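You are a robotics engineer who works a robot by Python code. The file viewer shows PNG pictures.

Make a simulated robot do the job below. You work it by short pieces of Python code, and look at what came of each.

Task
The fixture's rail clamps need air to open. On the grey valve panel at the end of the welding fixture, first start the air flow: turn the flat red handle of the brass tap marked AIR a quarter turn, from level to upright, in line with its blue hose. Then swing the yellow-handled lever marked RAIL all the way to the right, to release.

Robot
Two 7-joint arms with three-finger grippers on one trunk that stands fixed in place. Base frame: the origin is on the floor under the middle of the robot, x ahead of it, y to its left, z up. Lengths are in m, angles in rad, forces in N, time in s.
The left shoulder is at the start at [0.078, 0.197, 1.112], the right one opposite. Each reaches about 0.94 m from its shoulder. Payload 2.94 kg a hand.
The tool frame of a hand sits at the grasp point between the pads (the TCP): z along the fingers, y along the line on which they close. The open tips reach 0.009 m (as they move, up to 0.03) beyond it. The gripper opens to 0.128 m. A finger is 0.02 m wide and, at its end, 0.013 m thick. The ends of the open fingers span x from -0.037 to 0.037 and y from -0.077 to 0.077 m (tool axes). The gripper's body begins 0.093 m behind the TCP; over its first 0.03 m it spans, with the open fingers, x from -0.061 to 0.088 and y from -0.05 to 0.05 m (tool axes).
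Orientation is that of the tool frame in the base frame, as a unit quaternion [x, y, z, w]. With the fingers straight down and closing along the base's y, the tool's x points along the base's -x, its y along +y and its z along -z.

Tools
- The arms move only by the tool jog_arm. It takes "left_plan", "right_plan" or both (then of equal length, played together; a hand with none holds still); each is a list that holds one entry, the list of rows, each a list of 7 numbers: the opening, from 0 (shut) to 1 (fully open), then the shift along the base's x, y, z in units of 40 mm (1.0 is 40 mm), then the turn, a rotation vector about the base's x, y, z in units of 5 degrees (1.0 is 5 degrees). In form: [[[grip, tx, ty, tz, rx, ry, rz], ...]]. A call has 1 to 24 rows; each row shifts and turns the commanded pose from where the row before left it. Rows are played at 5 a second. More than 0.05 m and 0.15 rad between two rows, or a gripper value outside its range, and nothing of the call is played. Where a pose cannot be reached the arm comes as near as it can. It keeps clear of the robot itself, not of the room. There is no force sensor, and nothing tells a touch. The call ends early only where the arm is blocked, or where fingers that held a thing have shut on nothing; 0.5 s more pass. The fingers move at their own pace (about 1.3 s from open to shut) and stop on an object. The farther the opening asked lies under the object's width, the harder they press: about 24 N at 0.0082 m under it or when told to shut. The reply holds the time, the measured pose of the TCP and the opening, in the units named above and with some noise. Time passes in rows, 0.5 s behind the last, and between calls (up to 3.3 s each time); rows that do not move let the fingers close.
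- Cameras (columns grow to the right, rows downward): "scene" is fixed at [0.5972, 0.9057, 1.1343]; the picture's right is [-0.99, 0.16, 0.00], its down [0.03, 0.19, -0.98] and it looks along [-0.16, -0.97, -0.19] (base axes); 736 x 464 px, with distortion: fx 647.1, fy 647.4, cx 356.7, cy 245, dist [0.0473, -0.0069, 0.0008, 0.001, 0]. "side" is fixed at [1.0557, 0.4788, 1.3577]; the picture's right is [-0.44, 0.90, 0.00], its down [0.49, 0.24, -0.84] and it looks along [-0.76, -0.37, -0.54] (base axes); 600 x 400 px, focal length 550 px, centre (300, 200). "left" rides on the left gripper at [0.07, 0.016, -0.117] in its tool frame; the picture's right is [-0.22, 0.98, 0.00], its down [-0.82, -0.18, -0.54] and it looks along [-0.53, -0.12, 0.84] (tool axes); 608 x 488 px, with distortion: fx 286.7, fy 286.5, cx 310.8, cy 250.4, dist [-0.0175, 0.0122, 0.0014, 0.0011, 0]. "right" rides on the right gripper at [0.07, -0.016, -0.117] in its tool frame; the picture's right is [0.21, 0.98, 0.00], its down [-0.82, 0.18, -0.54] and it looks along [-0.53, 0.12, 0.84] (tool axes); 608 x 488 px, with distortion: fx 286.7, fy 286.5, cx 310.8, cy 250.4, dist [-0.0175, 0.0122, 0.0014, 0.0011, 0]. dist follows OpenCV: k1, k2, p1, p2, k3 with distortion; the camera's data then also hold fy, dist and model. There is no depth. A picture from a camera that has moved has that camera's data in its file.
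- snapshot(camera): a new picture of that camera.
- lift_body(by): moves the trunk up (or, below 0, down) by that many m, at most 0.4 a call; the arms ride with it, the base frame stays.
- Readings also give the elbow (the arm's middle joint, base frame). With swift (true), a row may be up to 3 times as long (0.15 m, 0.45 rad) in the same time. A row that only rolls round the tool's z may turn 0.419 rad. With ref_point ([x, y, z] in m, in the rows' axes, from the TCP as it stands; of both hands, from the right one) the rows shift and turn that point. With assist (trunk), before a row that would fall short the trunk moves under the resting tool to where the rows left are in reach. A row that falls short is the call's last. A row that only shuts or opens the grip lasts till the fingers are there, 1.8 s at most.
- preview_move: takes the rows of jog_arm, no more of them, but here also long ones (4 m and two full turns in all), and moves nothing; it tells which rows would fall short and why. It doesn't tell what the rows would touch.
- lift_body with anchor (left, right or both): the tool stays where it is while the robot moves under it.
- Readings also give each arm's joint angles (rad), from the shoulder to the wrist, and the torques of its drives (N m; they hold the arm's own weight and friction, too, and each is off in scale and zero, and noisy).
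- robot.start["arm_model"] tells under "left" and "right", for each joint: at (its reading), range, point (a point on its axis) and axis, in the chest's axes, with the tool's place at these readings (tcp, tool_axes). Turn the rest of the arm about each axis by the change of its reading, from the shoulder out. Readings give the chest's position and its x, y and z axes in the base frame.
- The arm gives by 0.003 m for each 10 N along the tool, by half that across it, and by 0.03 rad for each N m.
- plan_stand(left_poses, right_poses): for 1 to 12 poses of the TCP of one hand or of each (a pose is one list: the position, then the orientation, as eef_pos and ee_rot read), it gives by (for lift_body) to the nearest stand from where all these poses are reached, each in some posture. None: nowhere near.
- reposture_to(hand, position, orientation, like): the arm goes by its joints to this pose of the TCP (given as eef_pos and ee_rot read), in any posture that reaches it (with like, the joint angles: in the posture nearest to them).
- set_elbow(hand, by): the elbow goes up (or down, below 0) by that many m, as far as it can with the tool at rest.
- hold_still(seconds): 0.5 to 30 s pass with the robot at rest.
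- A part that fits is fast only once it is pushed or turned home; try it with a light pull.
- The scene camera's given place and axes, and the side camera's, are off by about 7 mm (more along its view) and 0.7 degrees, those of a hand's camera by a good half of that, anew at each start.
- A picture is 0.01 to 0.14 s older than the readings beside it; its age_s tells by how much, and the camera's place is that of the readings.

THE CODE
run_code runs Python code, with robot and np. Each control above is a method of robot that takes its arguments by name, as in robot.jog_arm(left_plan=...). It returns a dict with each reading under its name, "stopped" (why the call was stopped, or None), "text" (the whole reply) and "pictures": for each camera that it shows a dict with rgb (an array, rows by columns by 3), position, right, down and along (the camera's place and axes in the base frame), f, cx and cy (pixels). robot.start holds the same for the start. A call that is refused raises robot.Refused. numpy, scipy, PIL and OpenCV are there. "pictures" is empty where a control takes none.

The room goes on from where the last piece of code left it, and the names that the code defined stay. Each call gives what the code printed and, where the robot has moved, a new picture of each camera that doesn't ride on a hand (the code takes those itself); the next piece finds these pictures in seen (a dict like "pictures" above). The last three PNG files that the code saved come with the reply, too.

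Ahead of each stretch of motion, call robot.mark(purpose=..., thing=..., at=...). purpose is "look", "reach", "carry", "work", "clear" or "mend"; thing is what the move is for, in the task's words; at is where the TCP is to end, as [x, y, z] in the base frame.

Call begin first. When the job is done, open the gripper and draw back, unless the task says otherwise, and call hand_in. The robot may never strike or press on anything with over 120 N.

Request:
begin()

```text
The code runs in /workdir/runs/start0.
t: 0.0
left_eef_pos: [0.39, 0.4455, 1.1146]
left_ee_rot: [0.0, 1.0, 0.0, 0.001]
left_opening: 0.128
left_joint angles: [-0.675, 1.703, 1.796, 1.876, 1.957, -2.011, 0.454]
left_joint torques: [4.85, 5.72, 7.71, -1.66, -0.02, -0.13, -0.03]
left_elbow: [0.1087, 0.5492, 1.1987]
right_eef_pos: [0.5803, -0.0687, 1.0957]
right_ee_rot: [0.001, 1.0, -0.001, 0.002]
right_opening: 0.128
right_joint angles: [2.171, 0.995, -0.913, 1.644, -1.37, 2.011, -1.929]
right_joint torques: [23.36, 7.03, 12.73, 2.29, -0.05, 0.23, 0.54]
right_elbow: [0.4467, -0.3373, 1.187]
trunk travel left (down, up): [-0.315, 0.232]
chest position: [0.0704, -0.0, 1.1118]
chest axes: [[0.831, 0.0, -0.5563], [0.0, 1.0, 0.0], [0.5563, 0.0, 0.831]]
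at 0 s; pictures: scene, side
```

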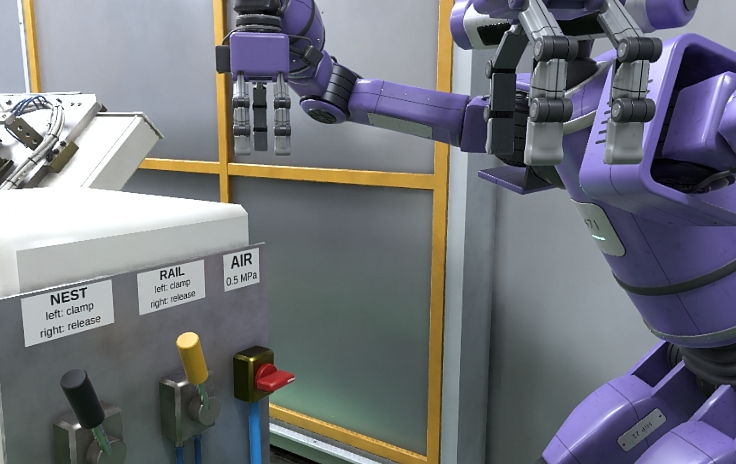

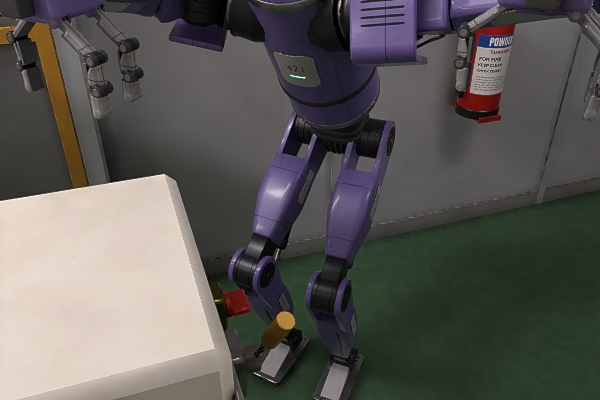

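```python
import numpy as np, cv2
from PIL import Image
print(robot.start.keys())
for k,v in robot.start.items():
    if k not in('pictures','text'): print(k,v)
P={}
for c in ['scene','side','left','right']:
    r=robot.snapshot(camera=c)
    P[c]=r['pictures'][c]
    print(c,{k:v for k,v in P[c].items() if k!='rgb'})
Image.fromarray(P['scene']['rgb'][220:464,0:340]).resize((1360,976),Image.LANCZOS).save('a.png')
Image.fromarray(P['left']['rgb']).resize((1216,976),Image.LANCZOS).save('b.png')
Image.fromarray(P['right']['rgb']).resize((1216,976),Image.LANCZOS).save('c.png')
```

```text
dict_keys(['stopped', 'text', 't', 'left_eef_pos', 'left_ee_rot', 'left_opening', 'left_joint angles', 'left_joint torques', 'left_elbow', 'right_eef_pos', 'right_ee_rot', 'right_opening', 'right_joint angles', 'right_joint torques', 'right_elbow', 'trunk travel left (down, up)', 'chest position', 'chest axes', 'pictures', 'arm_model'])
stopped None
t 0.0
left_eef_pos [0.39, 0.4455, 1.1146]
left_ee_rot [0.0, 1.0, 0.0, 0.001]
left_opening 0.128
left_joint angles [-0.675, 1.703, 1.796, 1.876, 1.957, -2.011, 0.454]
left_joint torques [4.85, 5.72, 7.71, -1.66, -0.02, -0.13, -0.03]
left_elbow [0.1087, 0.5492, 1.1987]
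right_eef_pos [0.5803, -0.0687, 1.0957]
right_ee_rot [0.001, 1.0, -0.001, 0.002]
right_opening 0.128
right_joint angles [2.171, 0.995, -0.913, 1.644, -1.37, 2.011, -1.929]
right_joint torques [23.36, 7.03, 12.73, 2.29, -0.05, 0.23, 0.54]
right_elbow [0.4467, -0.3373, 1.187]
trunk travel left (down, up) [-0.315, 0.232]
chest position [0.0704, -0.0, 1.1118]
chest axes [[0.831, 0.0, -0.5563], [0.0, 1.0, 0.0], [0.5563, 0.0, 0.831]]
arm_model {'left': {'at': [-0.67614, 1.70344, 1.79559, 1.87553, 1.95651, -2.0101, 0.45344], 'range': [[-1.15192, 2.96706], [-0.40143, 2.56563], [-2.56563, 2.56563], [0.03491, 2.51327], [-2.86234, 2.86234], [-2.00713, 2.00713], [-3.00197, 3.00197]], 'point': [[0.02, 0.1256, 0.0], [0.0065, 0.1972, 0.0045], [-0.0049, 0.3042, 0.0228], [-0.0181, 0.5507, 0.0935], [0.0301, 0.5362, 0.1936], [0.1304, 0.4455, 0.3777], [0.161, 0.4455, 0.332]], 'axis': [[0.0, -0.9553, -0.2955], [0.7799, 0.185, -0.5979], [0.1042, -0.9804, -0.1673], [0.8979, 0.1651, -0.4081], [-0.4392, 0.3969, -0.8059], [-0.3646, -0.8987, -0.2439], [-0.5563, 0.0002, 0.831]], 'slides': [False, False, False, False, False, False, False], 'tcp': [0.2628, 0.4455, 0.1799], 'tool_axes': [[-0.831, 0.0007, -0.5563], [0.0007, 1.0, 0.0002], [0.5563, -0.0002, -0.831]]}, 'right': {'at': [2.17084, 0.99536, -0.91333, 1.64427, -1.37078, 2.00992, -1.92911], 'range': [[-1.15192, 2.96706], [-0.40143, 2.56563], [-2.56563, 2.56563], [0.03491, 2.51327], [-2.86234, 2.86234], [-2.00713, 2.00713], [-3.00197, 3.00197]], 'point': [[0.02, -0.1256, 0.0], [0.0378, -0.1886, 0.0322], [0.107, -0.2415, 0.0981], [0.2708, -0.3393, 0.2699], [0.2936, -0.2614, 0.3471], [0.2996, -0.0677, 0.4681], [0.3303, -0.0677, 0.4225]], 'axis': [[0.0, -0.9553, 0.2955], [0.5647, -0.2439, -0.7884], [0.6337, -0.4839, 0.6036], [-0.7701, -0.3206, 0.5515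], [0.0267, 0.8476, 0.53], [-0.7777, 0.3507, -0.5218], [0.5572, 0.0001, -0.8304]], 'slides': [False, False, False, False, False, False, False], 'tcp': [0.4323, -0.0677, 0.2705], 'tool_axes': [[-0.8304, -0.0001, -0.5572], [-0.0001, 1.0, 0.0], [0.5572, 0.0001, -0.8304]]}}
scene {'position': array([0.5972, 0.9057, 1.1343]), 'right': array([-0.987 ,  0.1607,  0.    ]), 'down': array([ 0.0313,  0.1923, -0.9808]), 'along': array([-0.1576, -0.9681, -0.1949]), 'f': 647.1, 'cx': 356.7, 'cy': 245.0, 'fy': 647.4, 'dist': array([ 0.0473, -0.0069,  0.0008,  0.001 ,  0.    ]), 'model': 'radial', 'age_s': 0.057}
side {'position': array([1.0557, 0.4788, 1.3577]), 'right': array([-0.437 ,  0.8995,  0.    ]), 'down': array([ 0.4887,  0.2374, -0.8396]), 'along': array([-0.7551, -0.3669, -0.5433]), 'f': 549.5, 'cx': 300.0, 'cy': 200.0, 'age_s': 0.079}
left {'position': array([0.3182, 0.4602, 1.2331]), 'right': array([ 2.142e-01,  9.767e-01, -2.000e-04]), 'down': array([ 0.8222, -0.1803,  0.5398]), 'along': array([ 0.5272, -0.1158, -0.8418]), 'f': 286.7, 'cx': 310.8, 'cy': 250.4, 'fy': 286.5, 'dist': array([-0.0175,  0.0122,  0.0014,  0.0011,  0.    ]), 'model': 'radial', 'age_s': 0.037}
right {'position': array([ 0.5093, -0.0843,  1.213 ]), 'right': array([-2.148e-01,  9.767e-01, -2.000e-04]), 'down': array([0.8206, 0.1806, 0.5422]), 'along': array([ 0.5295,  0.1164, -0.8402]), 'f': 286.7, 'cx': 310.8, 'cy': 250.4, 'fy': 286.5, 'dist': array([-0.0175,  0.0122,  0.0014,  0.0011,  0.    ]), 'model': 'radial', 'age_s': 0.026}
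at 0 s; pictures: a.png, b.png, c.png
```

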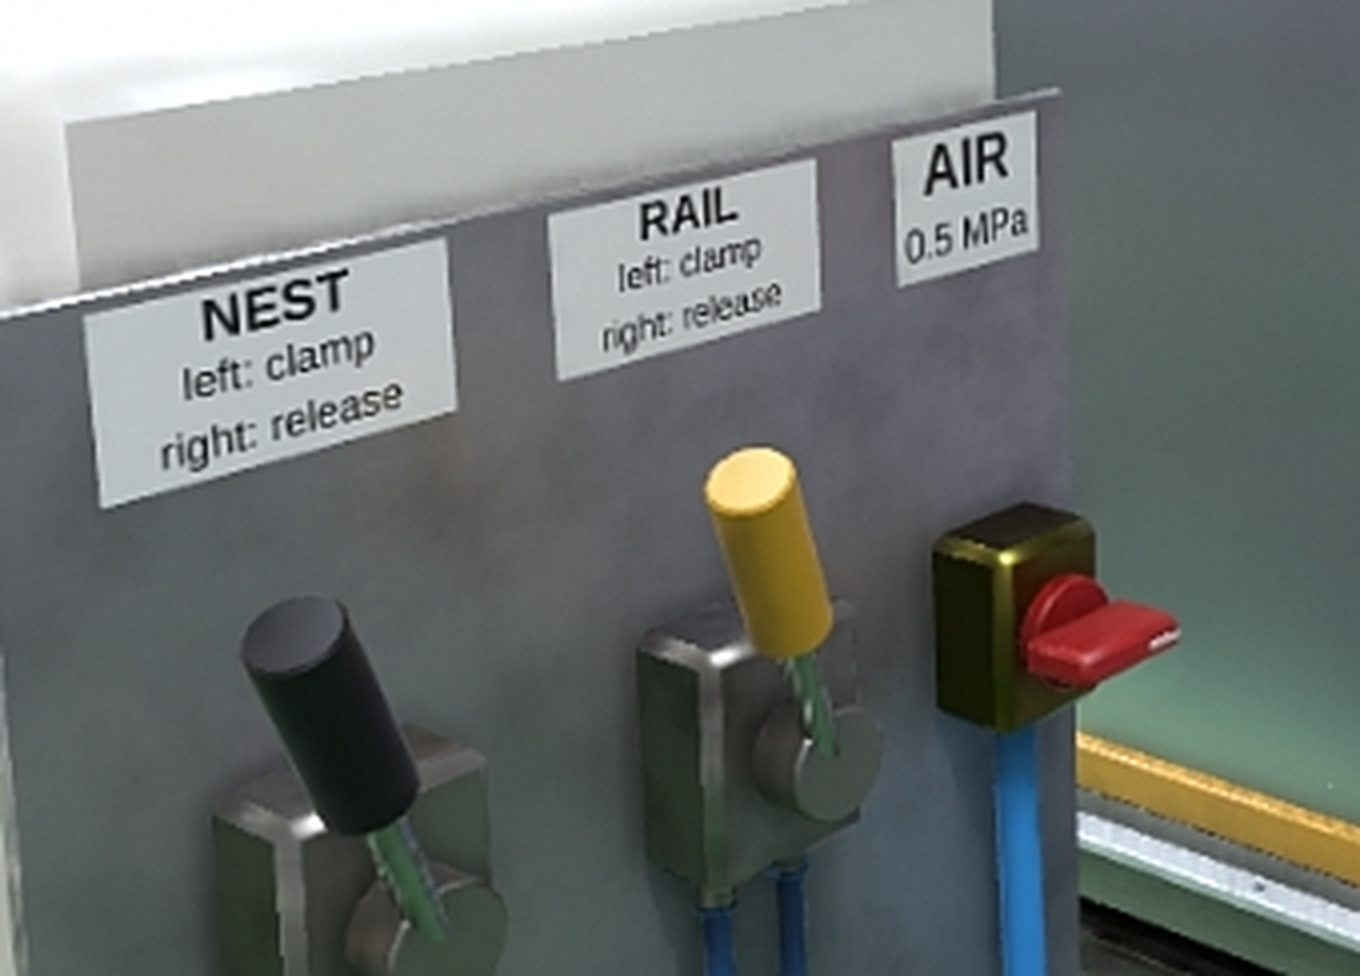

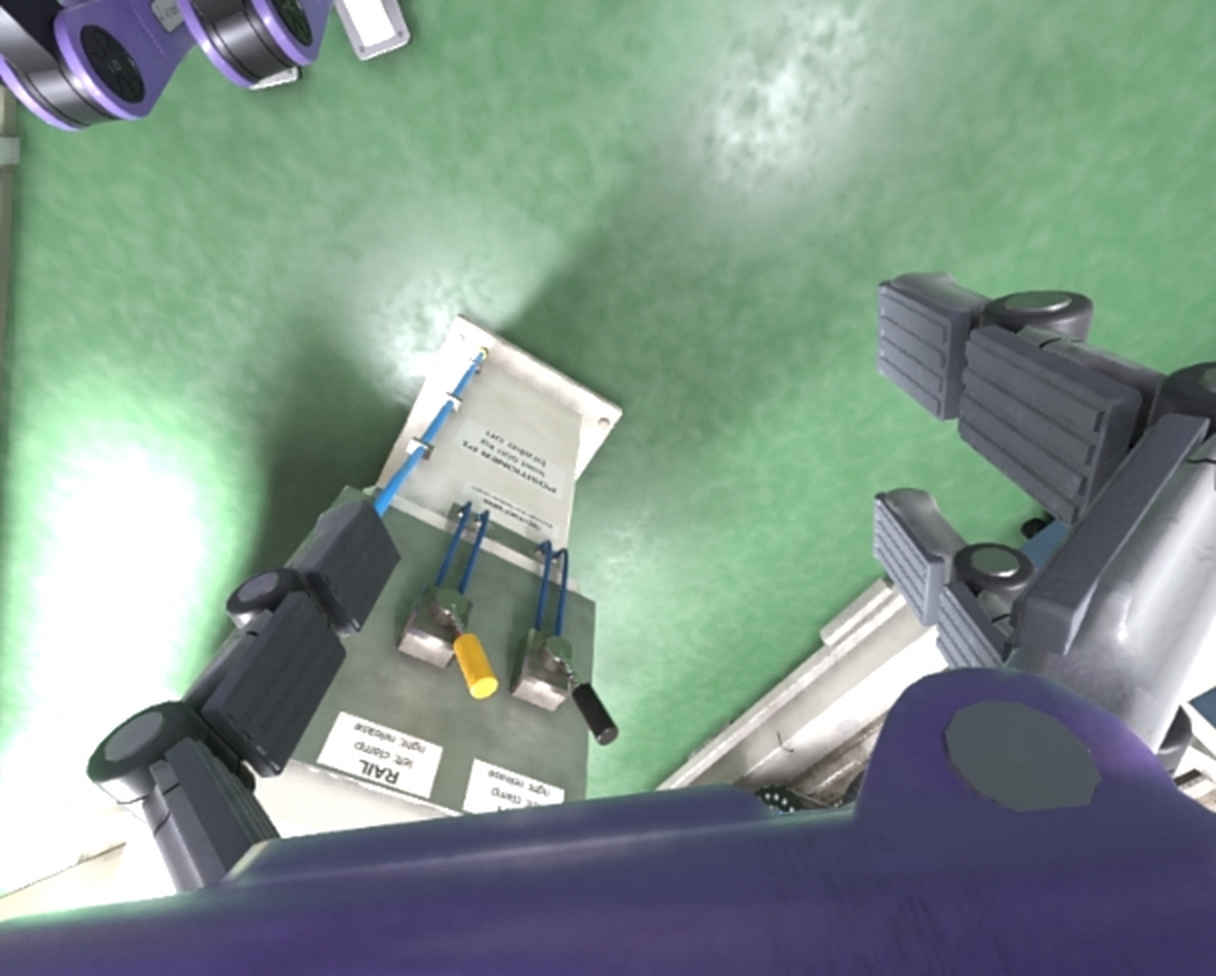

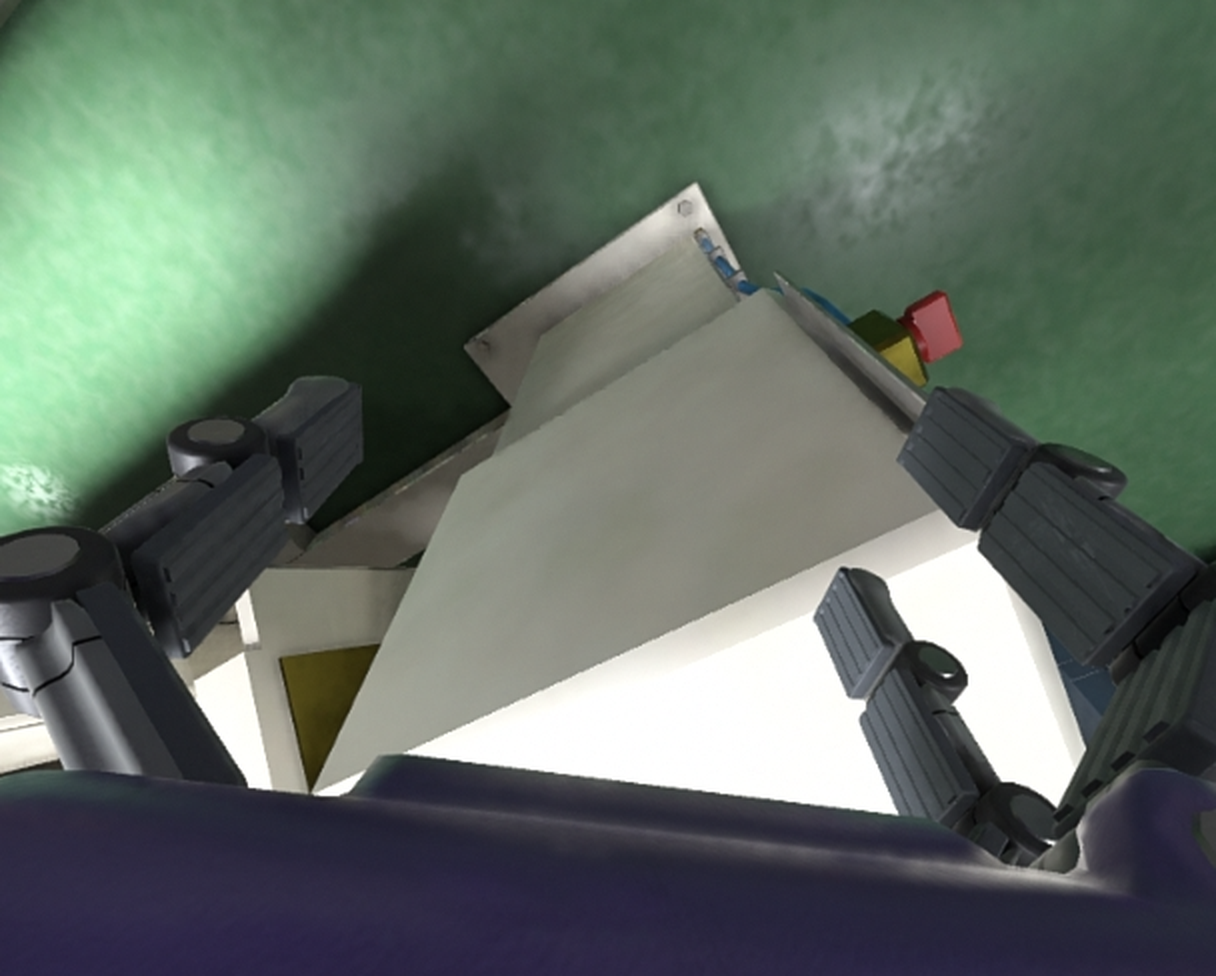

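```python
def K(p): return np.array([[p['f'],0,p['cx']],[0,p.get('fy',p['f']),p['cy']],[0,0,1]])
def Rm(p): return np.array([p['right'],p['down'],p['along']],float)
def ray(p,uv):
    d=np.array(p.get('dist',np.zeros(5)),float)
    x=cv2.undistortPoints(np.array([[uv]],float),K(p),d)[0,0]
    v=Rm(p).T@np.array([x[0],x[1],1]); return np.array(p['position'],float),v/np.linalg.norm(v)
def proj(p,X):
    X=np.atleast_2d(X); c=(X-p['position'])@Rm(p).T
    return cv2.projectPoints(c,np.zeros(3),np.zeros(3),K(p),np.array(p.get('dist',np.zeros(5)),float))[0][:,0]
def tri(obs):
    A=np.zeros((3,3));b=np.zeros(3)
    for p,uv in obs:
        o,d=ray(p,uv);M=np.eye(3)-np.outer(d,d);A+=M;b+=M@o
    X=np.linalg.solve(A,b)
    return X.round(4),[ (proj(p,X)[0]-uv).round(1) for p,uv in obs]
from PIL import ImageDraw
def crop(p,x0,y0,x1,y1,s,name,pts=None,g=10,gamma=1):
    a=p['rgb'][y0:y1,x0:x1]
    a=(255*(a/255.)**gamma).astype(np.uint8)
    im=Image.fromarray(a).resize(((x1-x0)*s,(y1-y0)*s),Image.BICUBIC)
    d=ImageDraw.Draw(im)
    for x in range(-(-x0//g)*g,x1,g):
        X=(x-x0+.5)*s; d.line([X,0,X,8],fill='cyan'); d.text((X+2,8),str(x),fill='cyan')
    for y in range(-(-y0//g)*g,y1,g):
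        Y=(y-y0+.5)*s; d.line([0,Y,8,Y],fill='cyan'); d.text((10,Y-4),str(y),fill='cyan')
    for x in range(-(-x0//g)*g,x1,g):
        for y in range(-(-y0//g)*g,y1,g):
            X=(x-x0+.5)*s;Y=(y-y0+.5)*s; d.point([X,Y],fill='cyan');d.point([X+1,Y],fill='black')
    if pts is not None:
        for u,v in pts:
            X=(u-x0+.5)*s;Y=(v-y0+.5)*s; d.ellipse([X-2,Y-2,X+2,Y+2],fill='magenta')
    im.save(name)
crop(P['side'],190,260,320,400,8,'a.png',gamma=.7)
crop(P['scene'],150,320,310,450,8,'b.png',gamma=.8)
crop(P['right'],400,125,500,215,11,'c.png',gamma=.8)
```

```text
at 0 s; pictures: a.png, b.png, c.png
```

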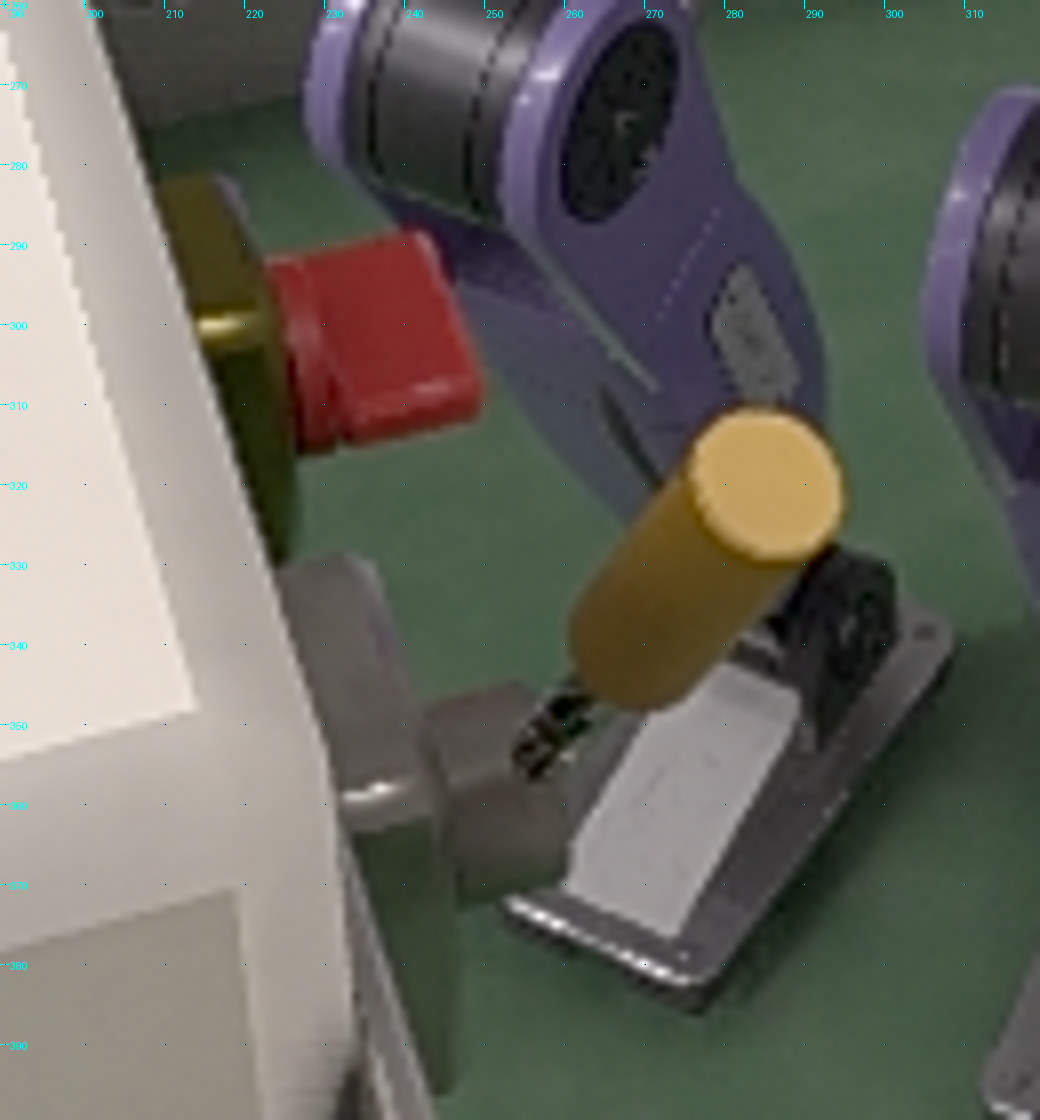

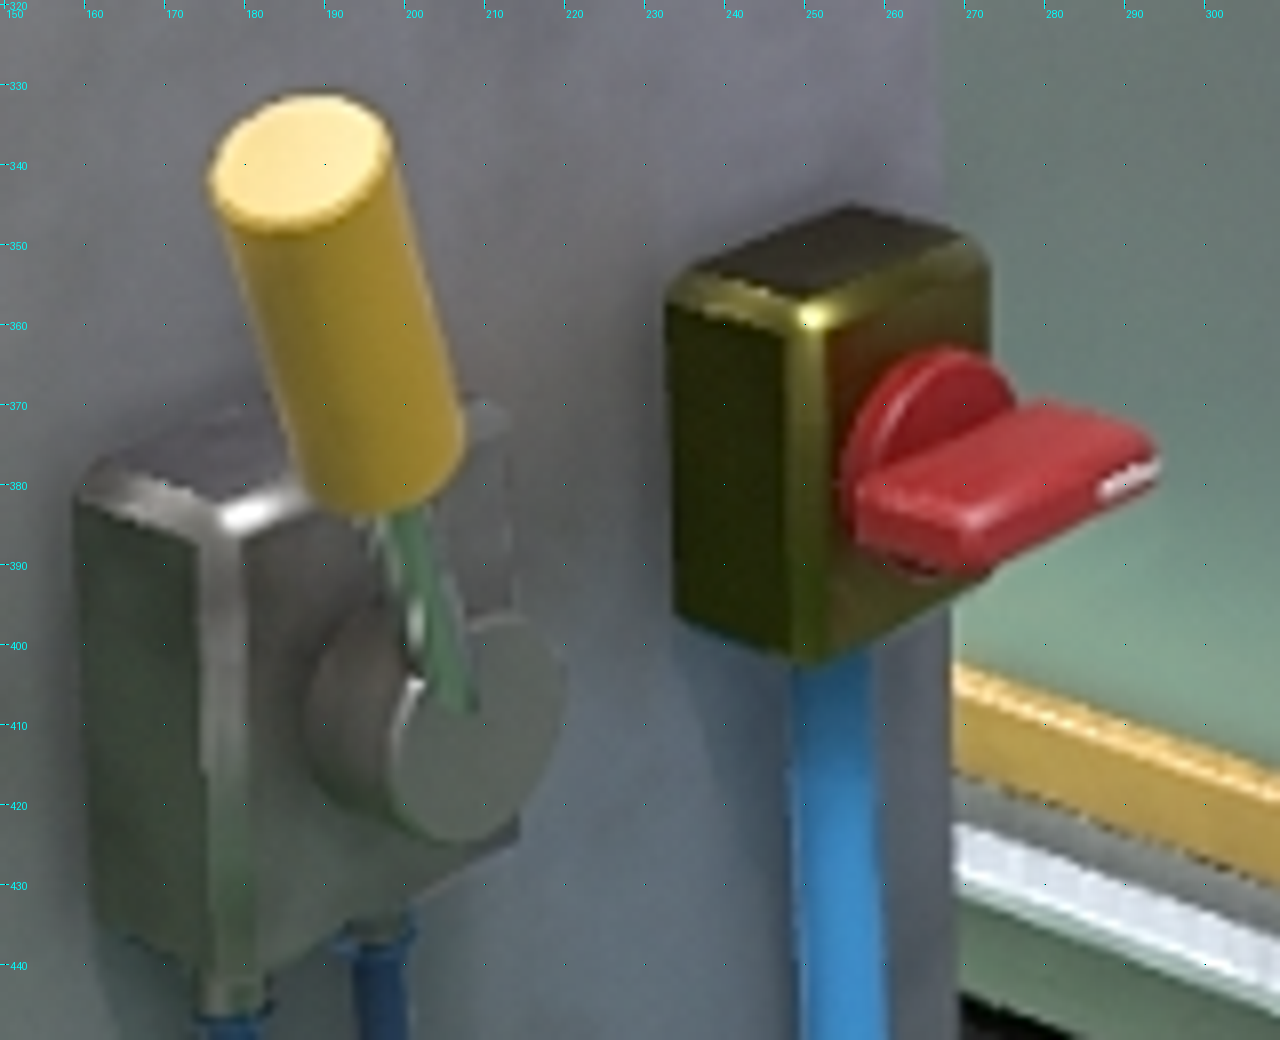

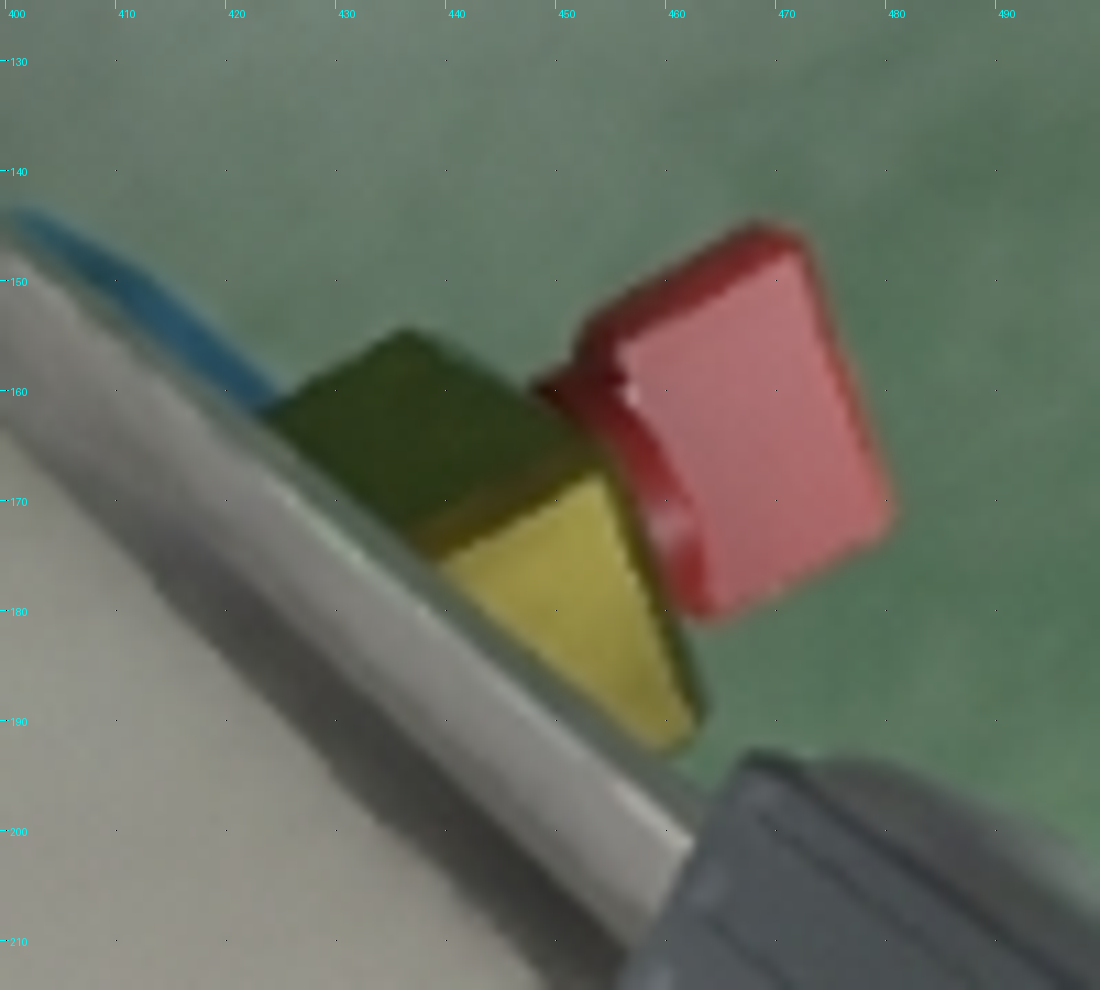

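```python
crop(P['left'],150,270,320,415,7,'a.png')
crop(P['scene'],10,230,280,360,5,'b.png')
```

```text
at 0 s; pictures: a.png, b.png
```

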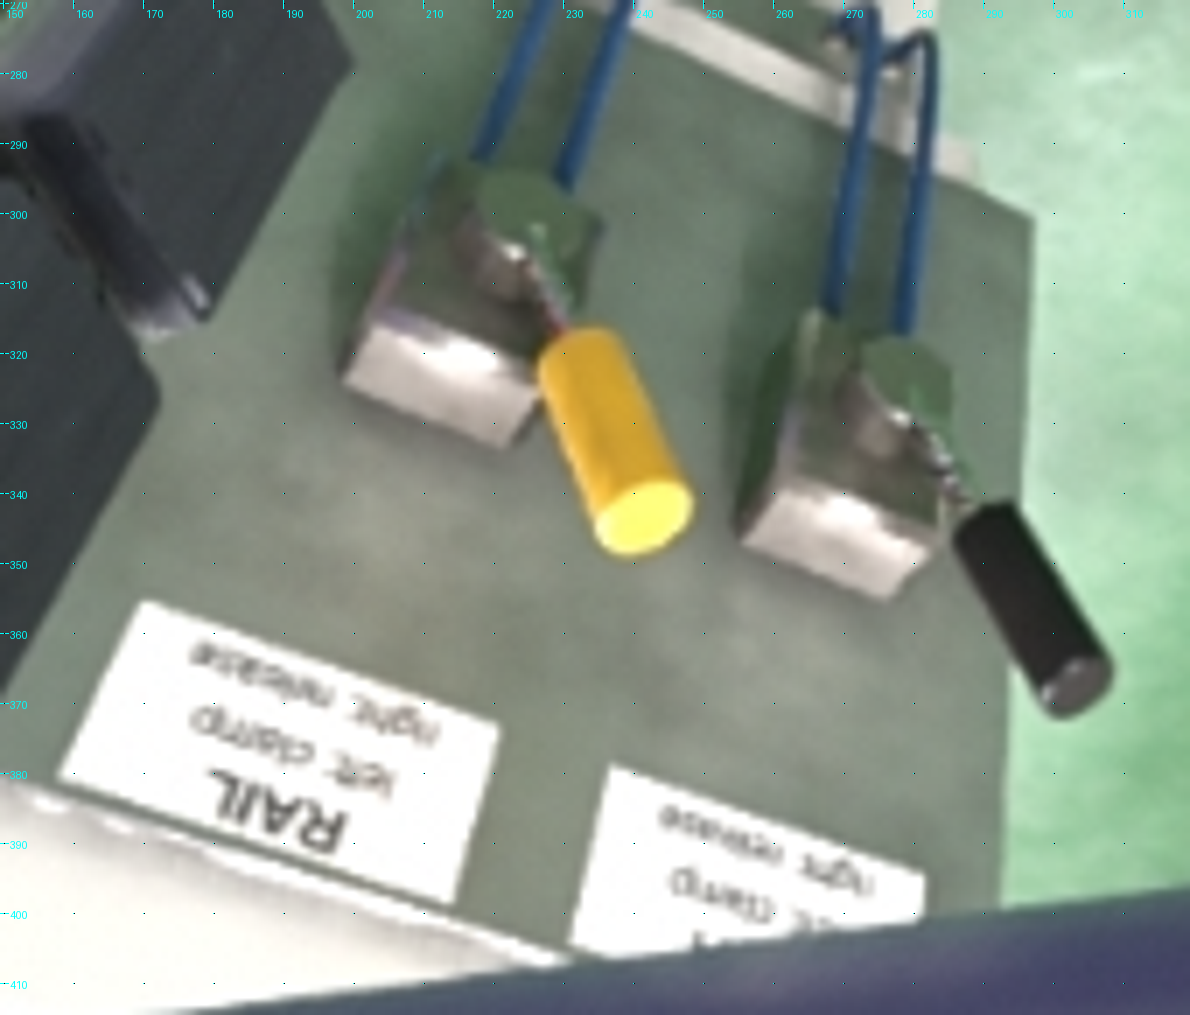

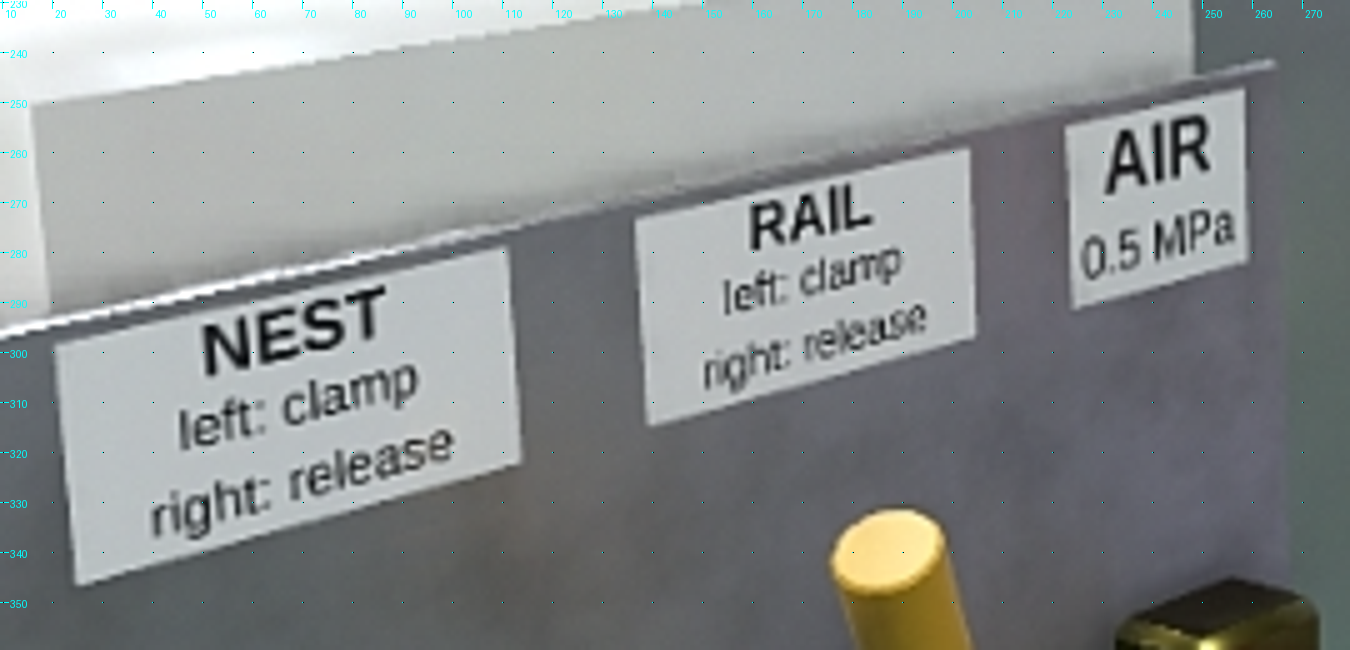

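```python
S,D,L,Rr=P['scene'],P['side'],P['left'],P['right']
O={
'ytop':[(S,(187.2,339.7)),(D,(285.3,319.8)),(L,(241.3,343.5))],
'ybot':[(S,(197,375)),(D,(269.5,339.5)),(L,(232,321))],
'btop':[(S,(73.7,378.5)),(L,(302.8,367.5))],
'hub':[(S,(209,410.5)),(L,(224.5,300))],
'rail_tl':[(S,(136.3,273)),(L,(214.3,398.7))],
'rail_tr':[(S,(203.3,259)),(L,(157.6,380.6))],
'rail_br':[(S,(204.7,297)),(L,(169.8,355))],
'rail_bl':[(S,(138.8,314.7)),(L,(220.8,373))],
'nest_tr':[(S,(111,279)),(L,(230.6,404.3))],
'nest_br':[(S,(113.7,322)),(L,(236.7,378.5))],
'nest_bl':[(S,(24.5,346.6)),(L,(281.7,394.5))],
'red_outL':[(S,(271,383.5)),(D,(249,306.5)),(Rr,(481,172))],
'red_outR':[(S,(293.5,374)),(D,(242.5,288.5)),(Rr,(472,147))],
'red_inL':[(S,(256.5,380.5)),(D,(232.5,310.5)),(Rr,(464,181.5))],
'brassTL':[(S,(251.5,358.5)),(D,(222,299)),(Rr,(463,190))],
'brassTR':[(S,(272,350.5)),(D,(217.5,281.5)),(Rr,(454,166))],
}
T={}
for k,o in O.items():
    T[k],e=tri(o);print(k,T[k],e)
```

```text
ytop [0.6667 0.2692 0.9166] [array([-1.8, -1. ]), array([-2. , -2.3]), array([ 1.8, -2.2])]
ybot [0.6608 0.2439 0.8681] [array([-1.3, -0.5]), array([-2.2, -2.4]), array([ 2. , -1.6])]
btop [0.7519 0.3505 0.9165] [array([-1.5, -1.9]), array([ 0.1, -1.3])]
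hub [0.6527 0.2154 0.8156] [array([-1.6, -1.7]), array([ 0.2, -1.3])]
rail_tl [0.7199 0.2138 0.9746] [array([-1.2, -1.8]), array([ 0.2, -1.6])]
rail_tr [0.6566 0.1483 0.9736] [array([-1.4, -2.1]), array([ 0.5, -2.1])]
rail_br [0.6571 0.1473 0.9274] [array([-1.4, -1.9]), array([ 0.4, -1.8])]
rail_bl [0.7206 0.2116 0.9283] [array([-1.1, -1.6]), array([ 0.2, -1.3])]
nest_tr [0.7413 0.2331 0.9741] [array([-1.3, -2. ]), array([ 0.2, -1.7])]
nest_br [0.7417 0.233  0.9282] [array([-1.1, -1.6]), array([ 0.2, -1.3])]
nest_bl [0.8055 0.2978 0.9292] [array([-1.1, -1.6]), array([ 0. , -1.1])]
red_outL [0.581  0.1714 0.8205] [array([0.2, 0.7]), array([ 1.2, -1.3]), array([-1.8,  1.3])]
red_outR [0.5526 0.1432 0.8192] [array([0.1, 0.6]), array([ 0.9, -1. ]), array([-1.3,  1. ])]
red_inL [0.5982 0.1554 0.8198] [array([ 0.1, -0. ]), array([ 1.4, -0.6]), array([-1.6,  0.8])]
brassTL [0.6042 0.145  0.8435] [array([-0.6,  0.6]), array([ 1.8, -1.5]), array([-2. ,  0.8])]
brassTR [0.5774 0.119  0.8425] [array([0.4, 0.5]), array([ 1. , -0.9]), array([-1.5,  1.3])]
at 0 s; pictures: none, as the robot has not moved
```

```python
from scipy.spatial.transform import Rotation as Rot, Slerp
pl=np.array([T[k] for k in T if k[:4] in('rail','nest')])
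c=pl[:,:2].mean(0);w=np.linalg.svd(pl[:,:2]-c)[2][0];w*=np.sign(w[0]);print(w,np.degrees(np.arctan2(w[1],w[0])))
u=np.array([w[0],w[1],0]);n=np.array([-w[1],w[0],0]);ez=np.array([0,0,1.])
n0=c@n[:2]
for k in T: print(k,round(T[k]@u,4),round(T[k]@n-n0,4),T[k][2])
def Rtool(xdir,zdir):
    z=zdir/np.linalg.norm(zdir);x=xdir-z*(xdir@z);x/=np.linalg.norm(x)
    return Rot.from_matrix(np.array([x,np.cross(z,x),z]).T)
def rows_from(p0,R0,poses):
    rows=[]
    for p,R,g in poses:
        rows.append([float(g)]+list((p-p0)/.04)+list(np.degrees((R*R0.inv()).as_rotvec())/5));p0,R0=p,R
    return [[float(x) for x in r] for r in rows]
def line(p0,R0,p1,R1,g0,g1,N,ease=True):
    rv=(R1*R0.inv()).as_rotvec();out=[]
    for i in range(1,N+1):
        t=i/N;s=(0.5*t+0.5*(3*t*t-2*t**3)) if ease else t
        out.append((p0+(p1-p0)*s,Rot.from_rotvec(rv*s)*R0,g0+(g1-g0)*t))
    return out
p0=np.array(robot.start['left_eef_pos']);R0=Rot.from_quat(robot.start['left_ee_rot'])
H=(T['red_outL']+T['red_outR'])/2;H[2]=0.816
RA=Rtool(-u,-n)
pre=H+n*0.085
rows=rows_from(p0,R0,line(p0,R0,pre,RA,1,.3,16))
print(np.abs(np.array(rows)).max(0))
print(robot.preview_move(left_plan=[rows])['text'])
G=H+n*0.01
hub=T['hub'];ym=(T['ytop']+T['ybot'])/2
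rn=lambda a:Rot.from_rotvec(n*np.radians(a))
seq=line(p0,R0,pre,RA,1,.3,6)+[(G,RA,.3)]+[(G,rn(a)*RA,0) for a in(30,60,90)]+[(G+n*.06,rn(90)*RA,.3),(ym+n*.07,rn(115)*RA,.4),(ym+n*.01,rn(115)*RA,.4)]+[(hub+rn(-a).apply(ym+n*.01-hub),rn(115-a)*RA,0) for a in(25,50)]
r=robot.preview_move(left_plan=[rows_from(p0,R0,seq)]);print(r)
```

```text
[0.70402076 0.71017939] 45.24951270745265
ytop 0.6606 0.0783 0.9166
ybot 0.6384 0.0647 0.8681
btop 0.7783 0.075 0.9165
hub 0.6125 0.0504 0.8156
rail_tl 0.6587 0.0015 0.9746
rail_tr 0.5676 0.0004 0.9736
rail_br 0.5672 -0.0007 0.9274
rail_bl 0.6576 -0.0005 0.9283
nest_tr 0.6874 -0.0001 0.9741
nest_br 0.6876 -0.0004 0.9282
nest_bl 0.7786 -0.0001 0.9292
red_outL 0.5308 0.0703 0.8205
red_outR 0.4907 0.0706 0.8192
red_inL 0.5315 0.0468 0.8198
brassTL 0.5283 0.0353 0.8435
brassTR 0.491 0.036 0.8425
[0.95625    0.22670096 0.44461839 0.58138062 1.32230063 0.54953976
 0.54953976]
every row is in reach
{'stopped': None, 'text': 'every row is in reach', 'every row is in reach': '', 'pictures': {}}
at 0 s; pictures: scene, side
```

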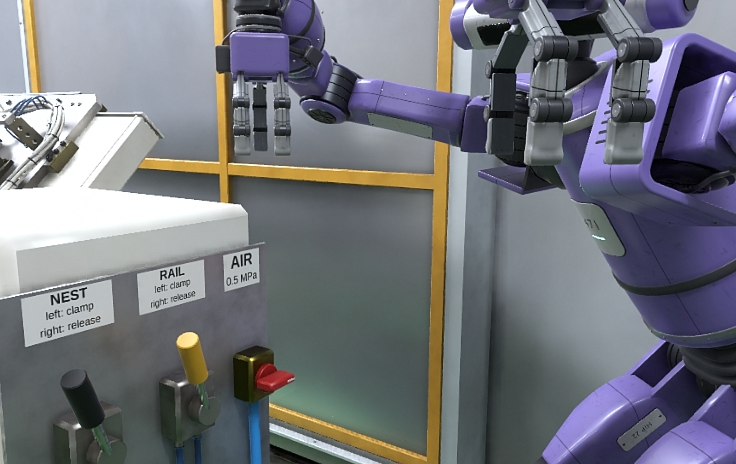

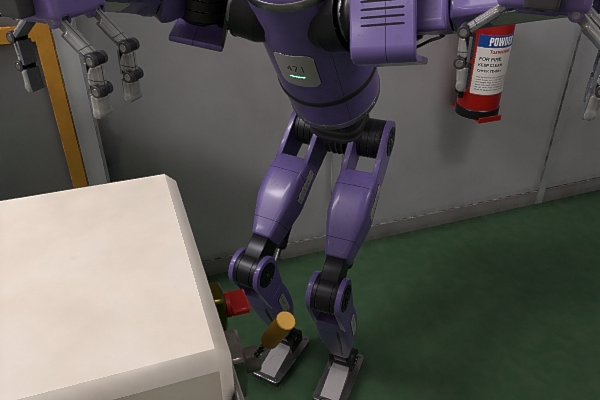

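```python
robot.mark(purpose='reach',thing='flat red handle of the AIR tap',at=[float(x) for x in G])
cur=[p0,R0]
def go(poses,**kw):
    rows=rows_from(cur[0],cur[1],poses)
    r=robot.jog_arm(left_plan=[rows],**kw)
    cur[0],cur[1]=poses[-1][0],poses[-1][1]
    print(r['text']);print('stopped',r['stopped'])
    p=np.array(r['left_eef_pos']);R=Rot.from_quat(r['left_ee_rot'])
    B=np.array([u,n,ez])
    print('err mm (u,n,z)',(B@(p-cur[0])*1000).round(1),'deg',(B@np.degrees((R*cur[1].inv()).as_rotvec())).round(2))
    return r
r1=go(line(p0,R0,pre,RA,1,.3,16))
L1=robot.snapshot(camera='left')['pictures']['left']
Image.fromarray(L1['rgb']).resize((1216,976),Image.LANCZOS).save('a.png')
```

```text
t: 3.8
left_eef_pos: [0.5057, 0.2174, 0.8167]
left_ee_rot: [-0.271, 0.653, -0.652, 0.272]
left_opening: 0.038
left_joint angles: [0.119, 0.817, 0.106, 2.044, 2.442, -0.485, -0.138]
left_joint torques: [3.31, 13.09, 5.79, 8.58, 0.91, -0.39, -0.04]
left_elbow: [0.0094, 0.4629, 0.8625]
right_eef_pos: [0.5803, -0.0686, 1.0958]
right_ee_rot: [0.001, 1.0, -0.001, 0.002]
right_opening: 0.128
right_joint angles: [2.176, 0.998, -0.923, 1.644, -1.367, 2.004, -1.93]
right_joint torques: [22.82, 7.24, 13.01, 1.98, -0.06, 0.19, 0.53]
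right_elbow: [0.4487, -0.3391, 1.1867]
left joints allow a turn about the tool's z of: [3.316, -3.491]
trunk travel left (down, up): [-0.315, 0.232]
chest position: [0.0704, 0.0001, 1.1117]
chest axes: [[0.8309, -0.0001, -0.5564], [0.0, 1.0, -0.0001], [0.5564, 0.0001, 0.8309]]
stopped None
err mm (u,n,z) [-0.3  0.7  0.7] deg [ 0.04 -0.11 -0.07]
at 4 s; pictures: scene, side, a.png
```

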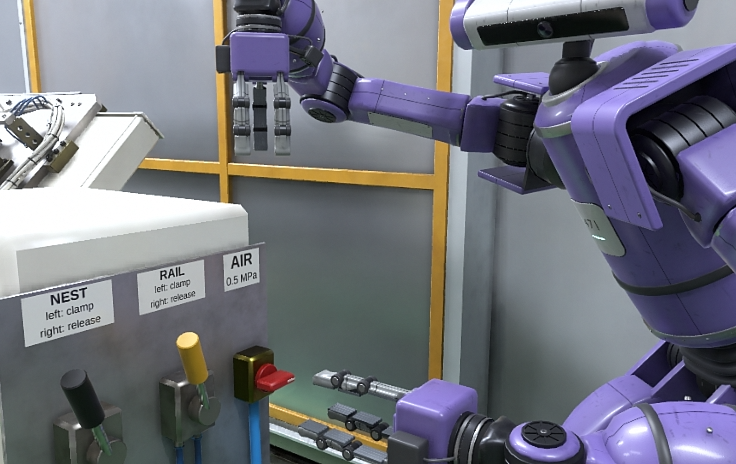

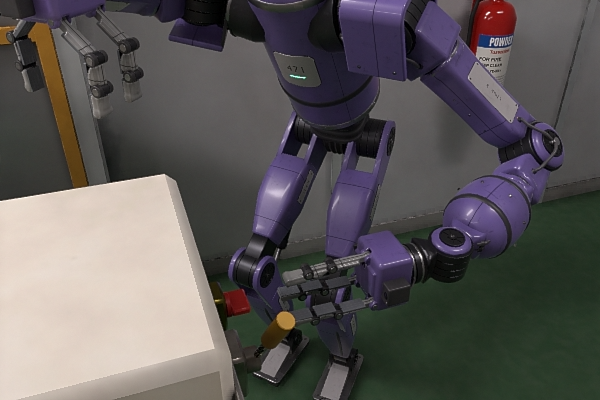

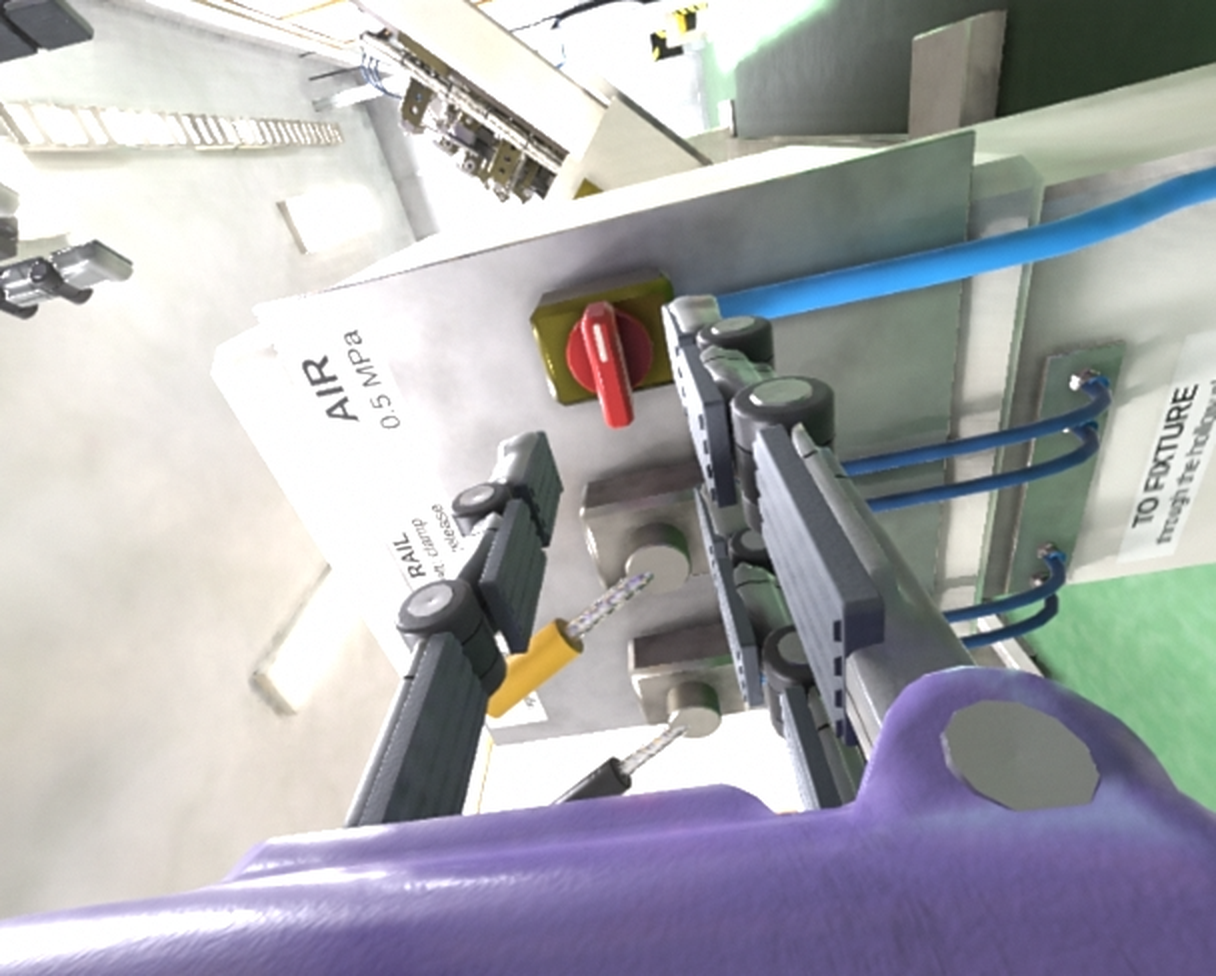

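```python
S1,D1=seen['scene'],seen['side']
def tp(r,v): return np.array(r['left_eef_pos'])+Rot.from_quat(r['left_ee_rot']).apply(v)
def tips(r,z=0.028):
    h=r['left_opening']/2
    return tp(r,np.array([[.01,-h,z],[-.01,-h,z],[.037,h,z],[.017,h,z],[-.017,h,z],[-.037,h,z]]))
X=np.vstack([tips(r1),T['red_outL'],T['red_outR'],T['hub'],T['ybot']])
crop(L1,240,125,380,265,8,'a.png',proj(L1,X))
crop(S1,245,350,395,464,8,'b.png',proj(S1,X),gamma=.8)
crop(D1,210,250,350,345,9,'c.png',proj(D1,X),gamma=.6)
```

```text
at 4 s; pictures: a.png, b.png, c.png
```

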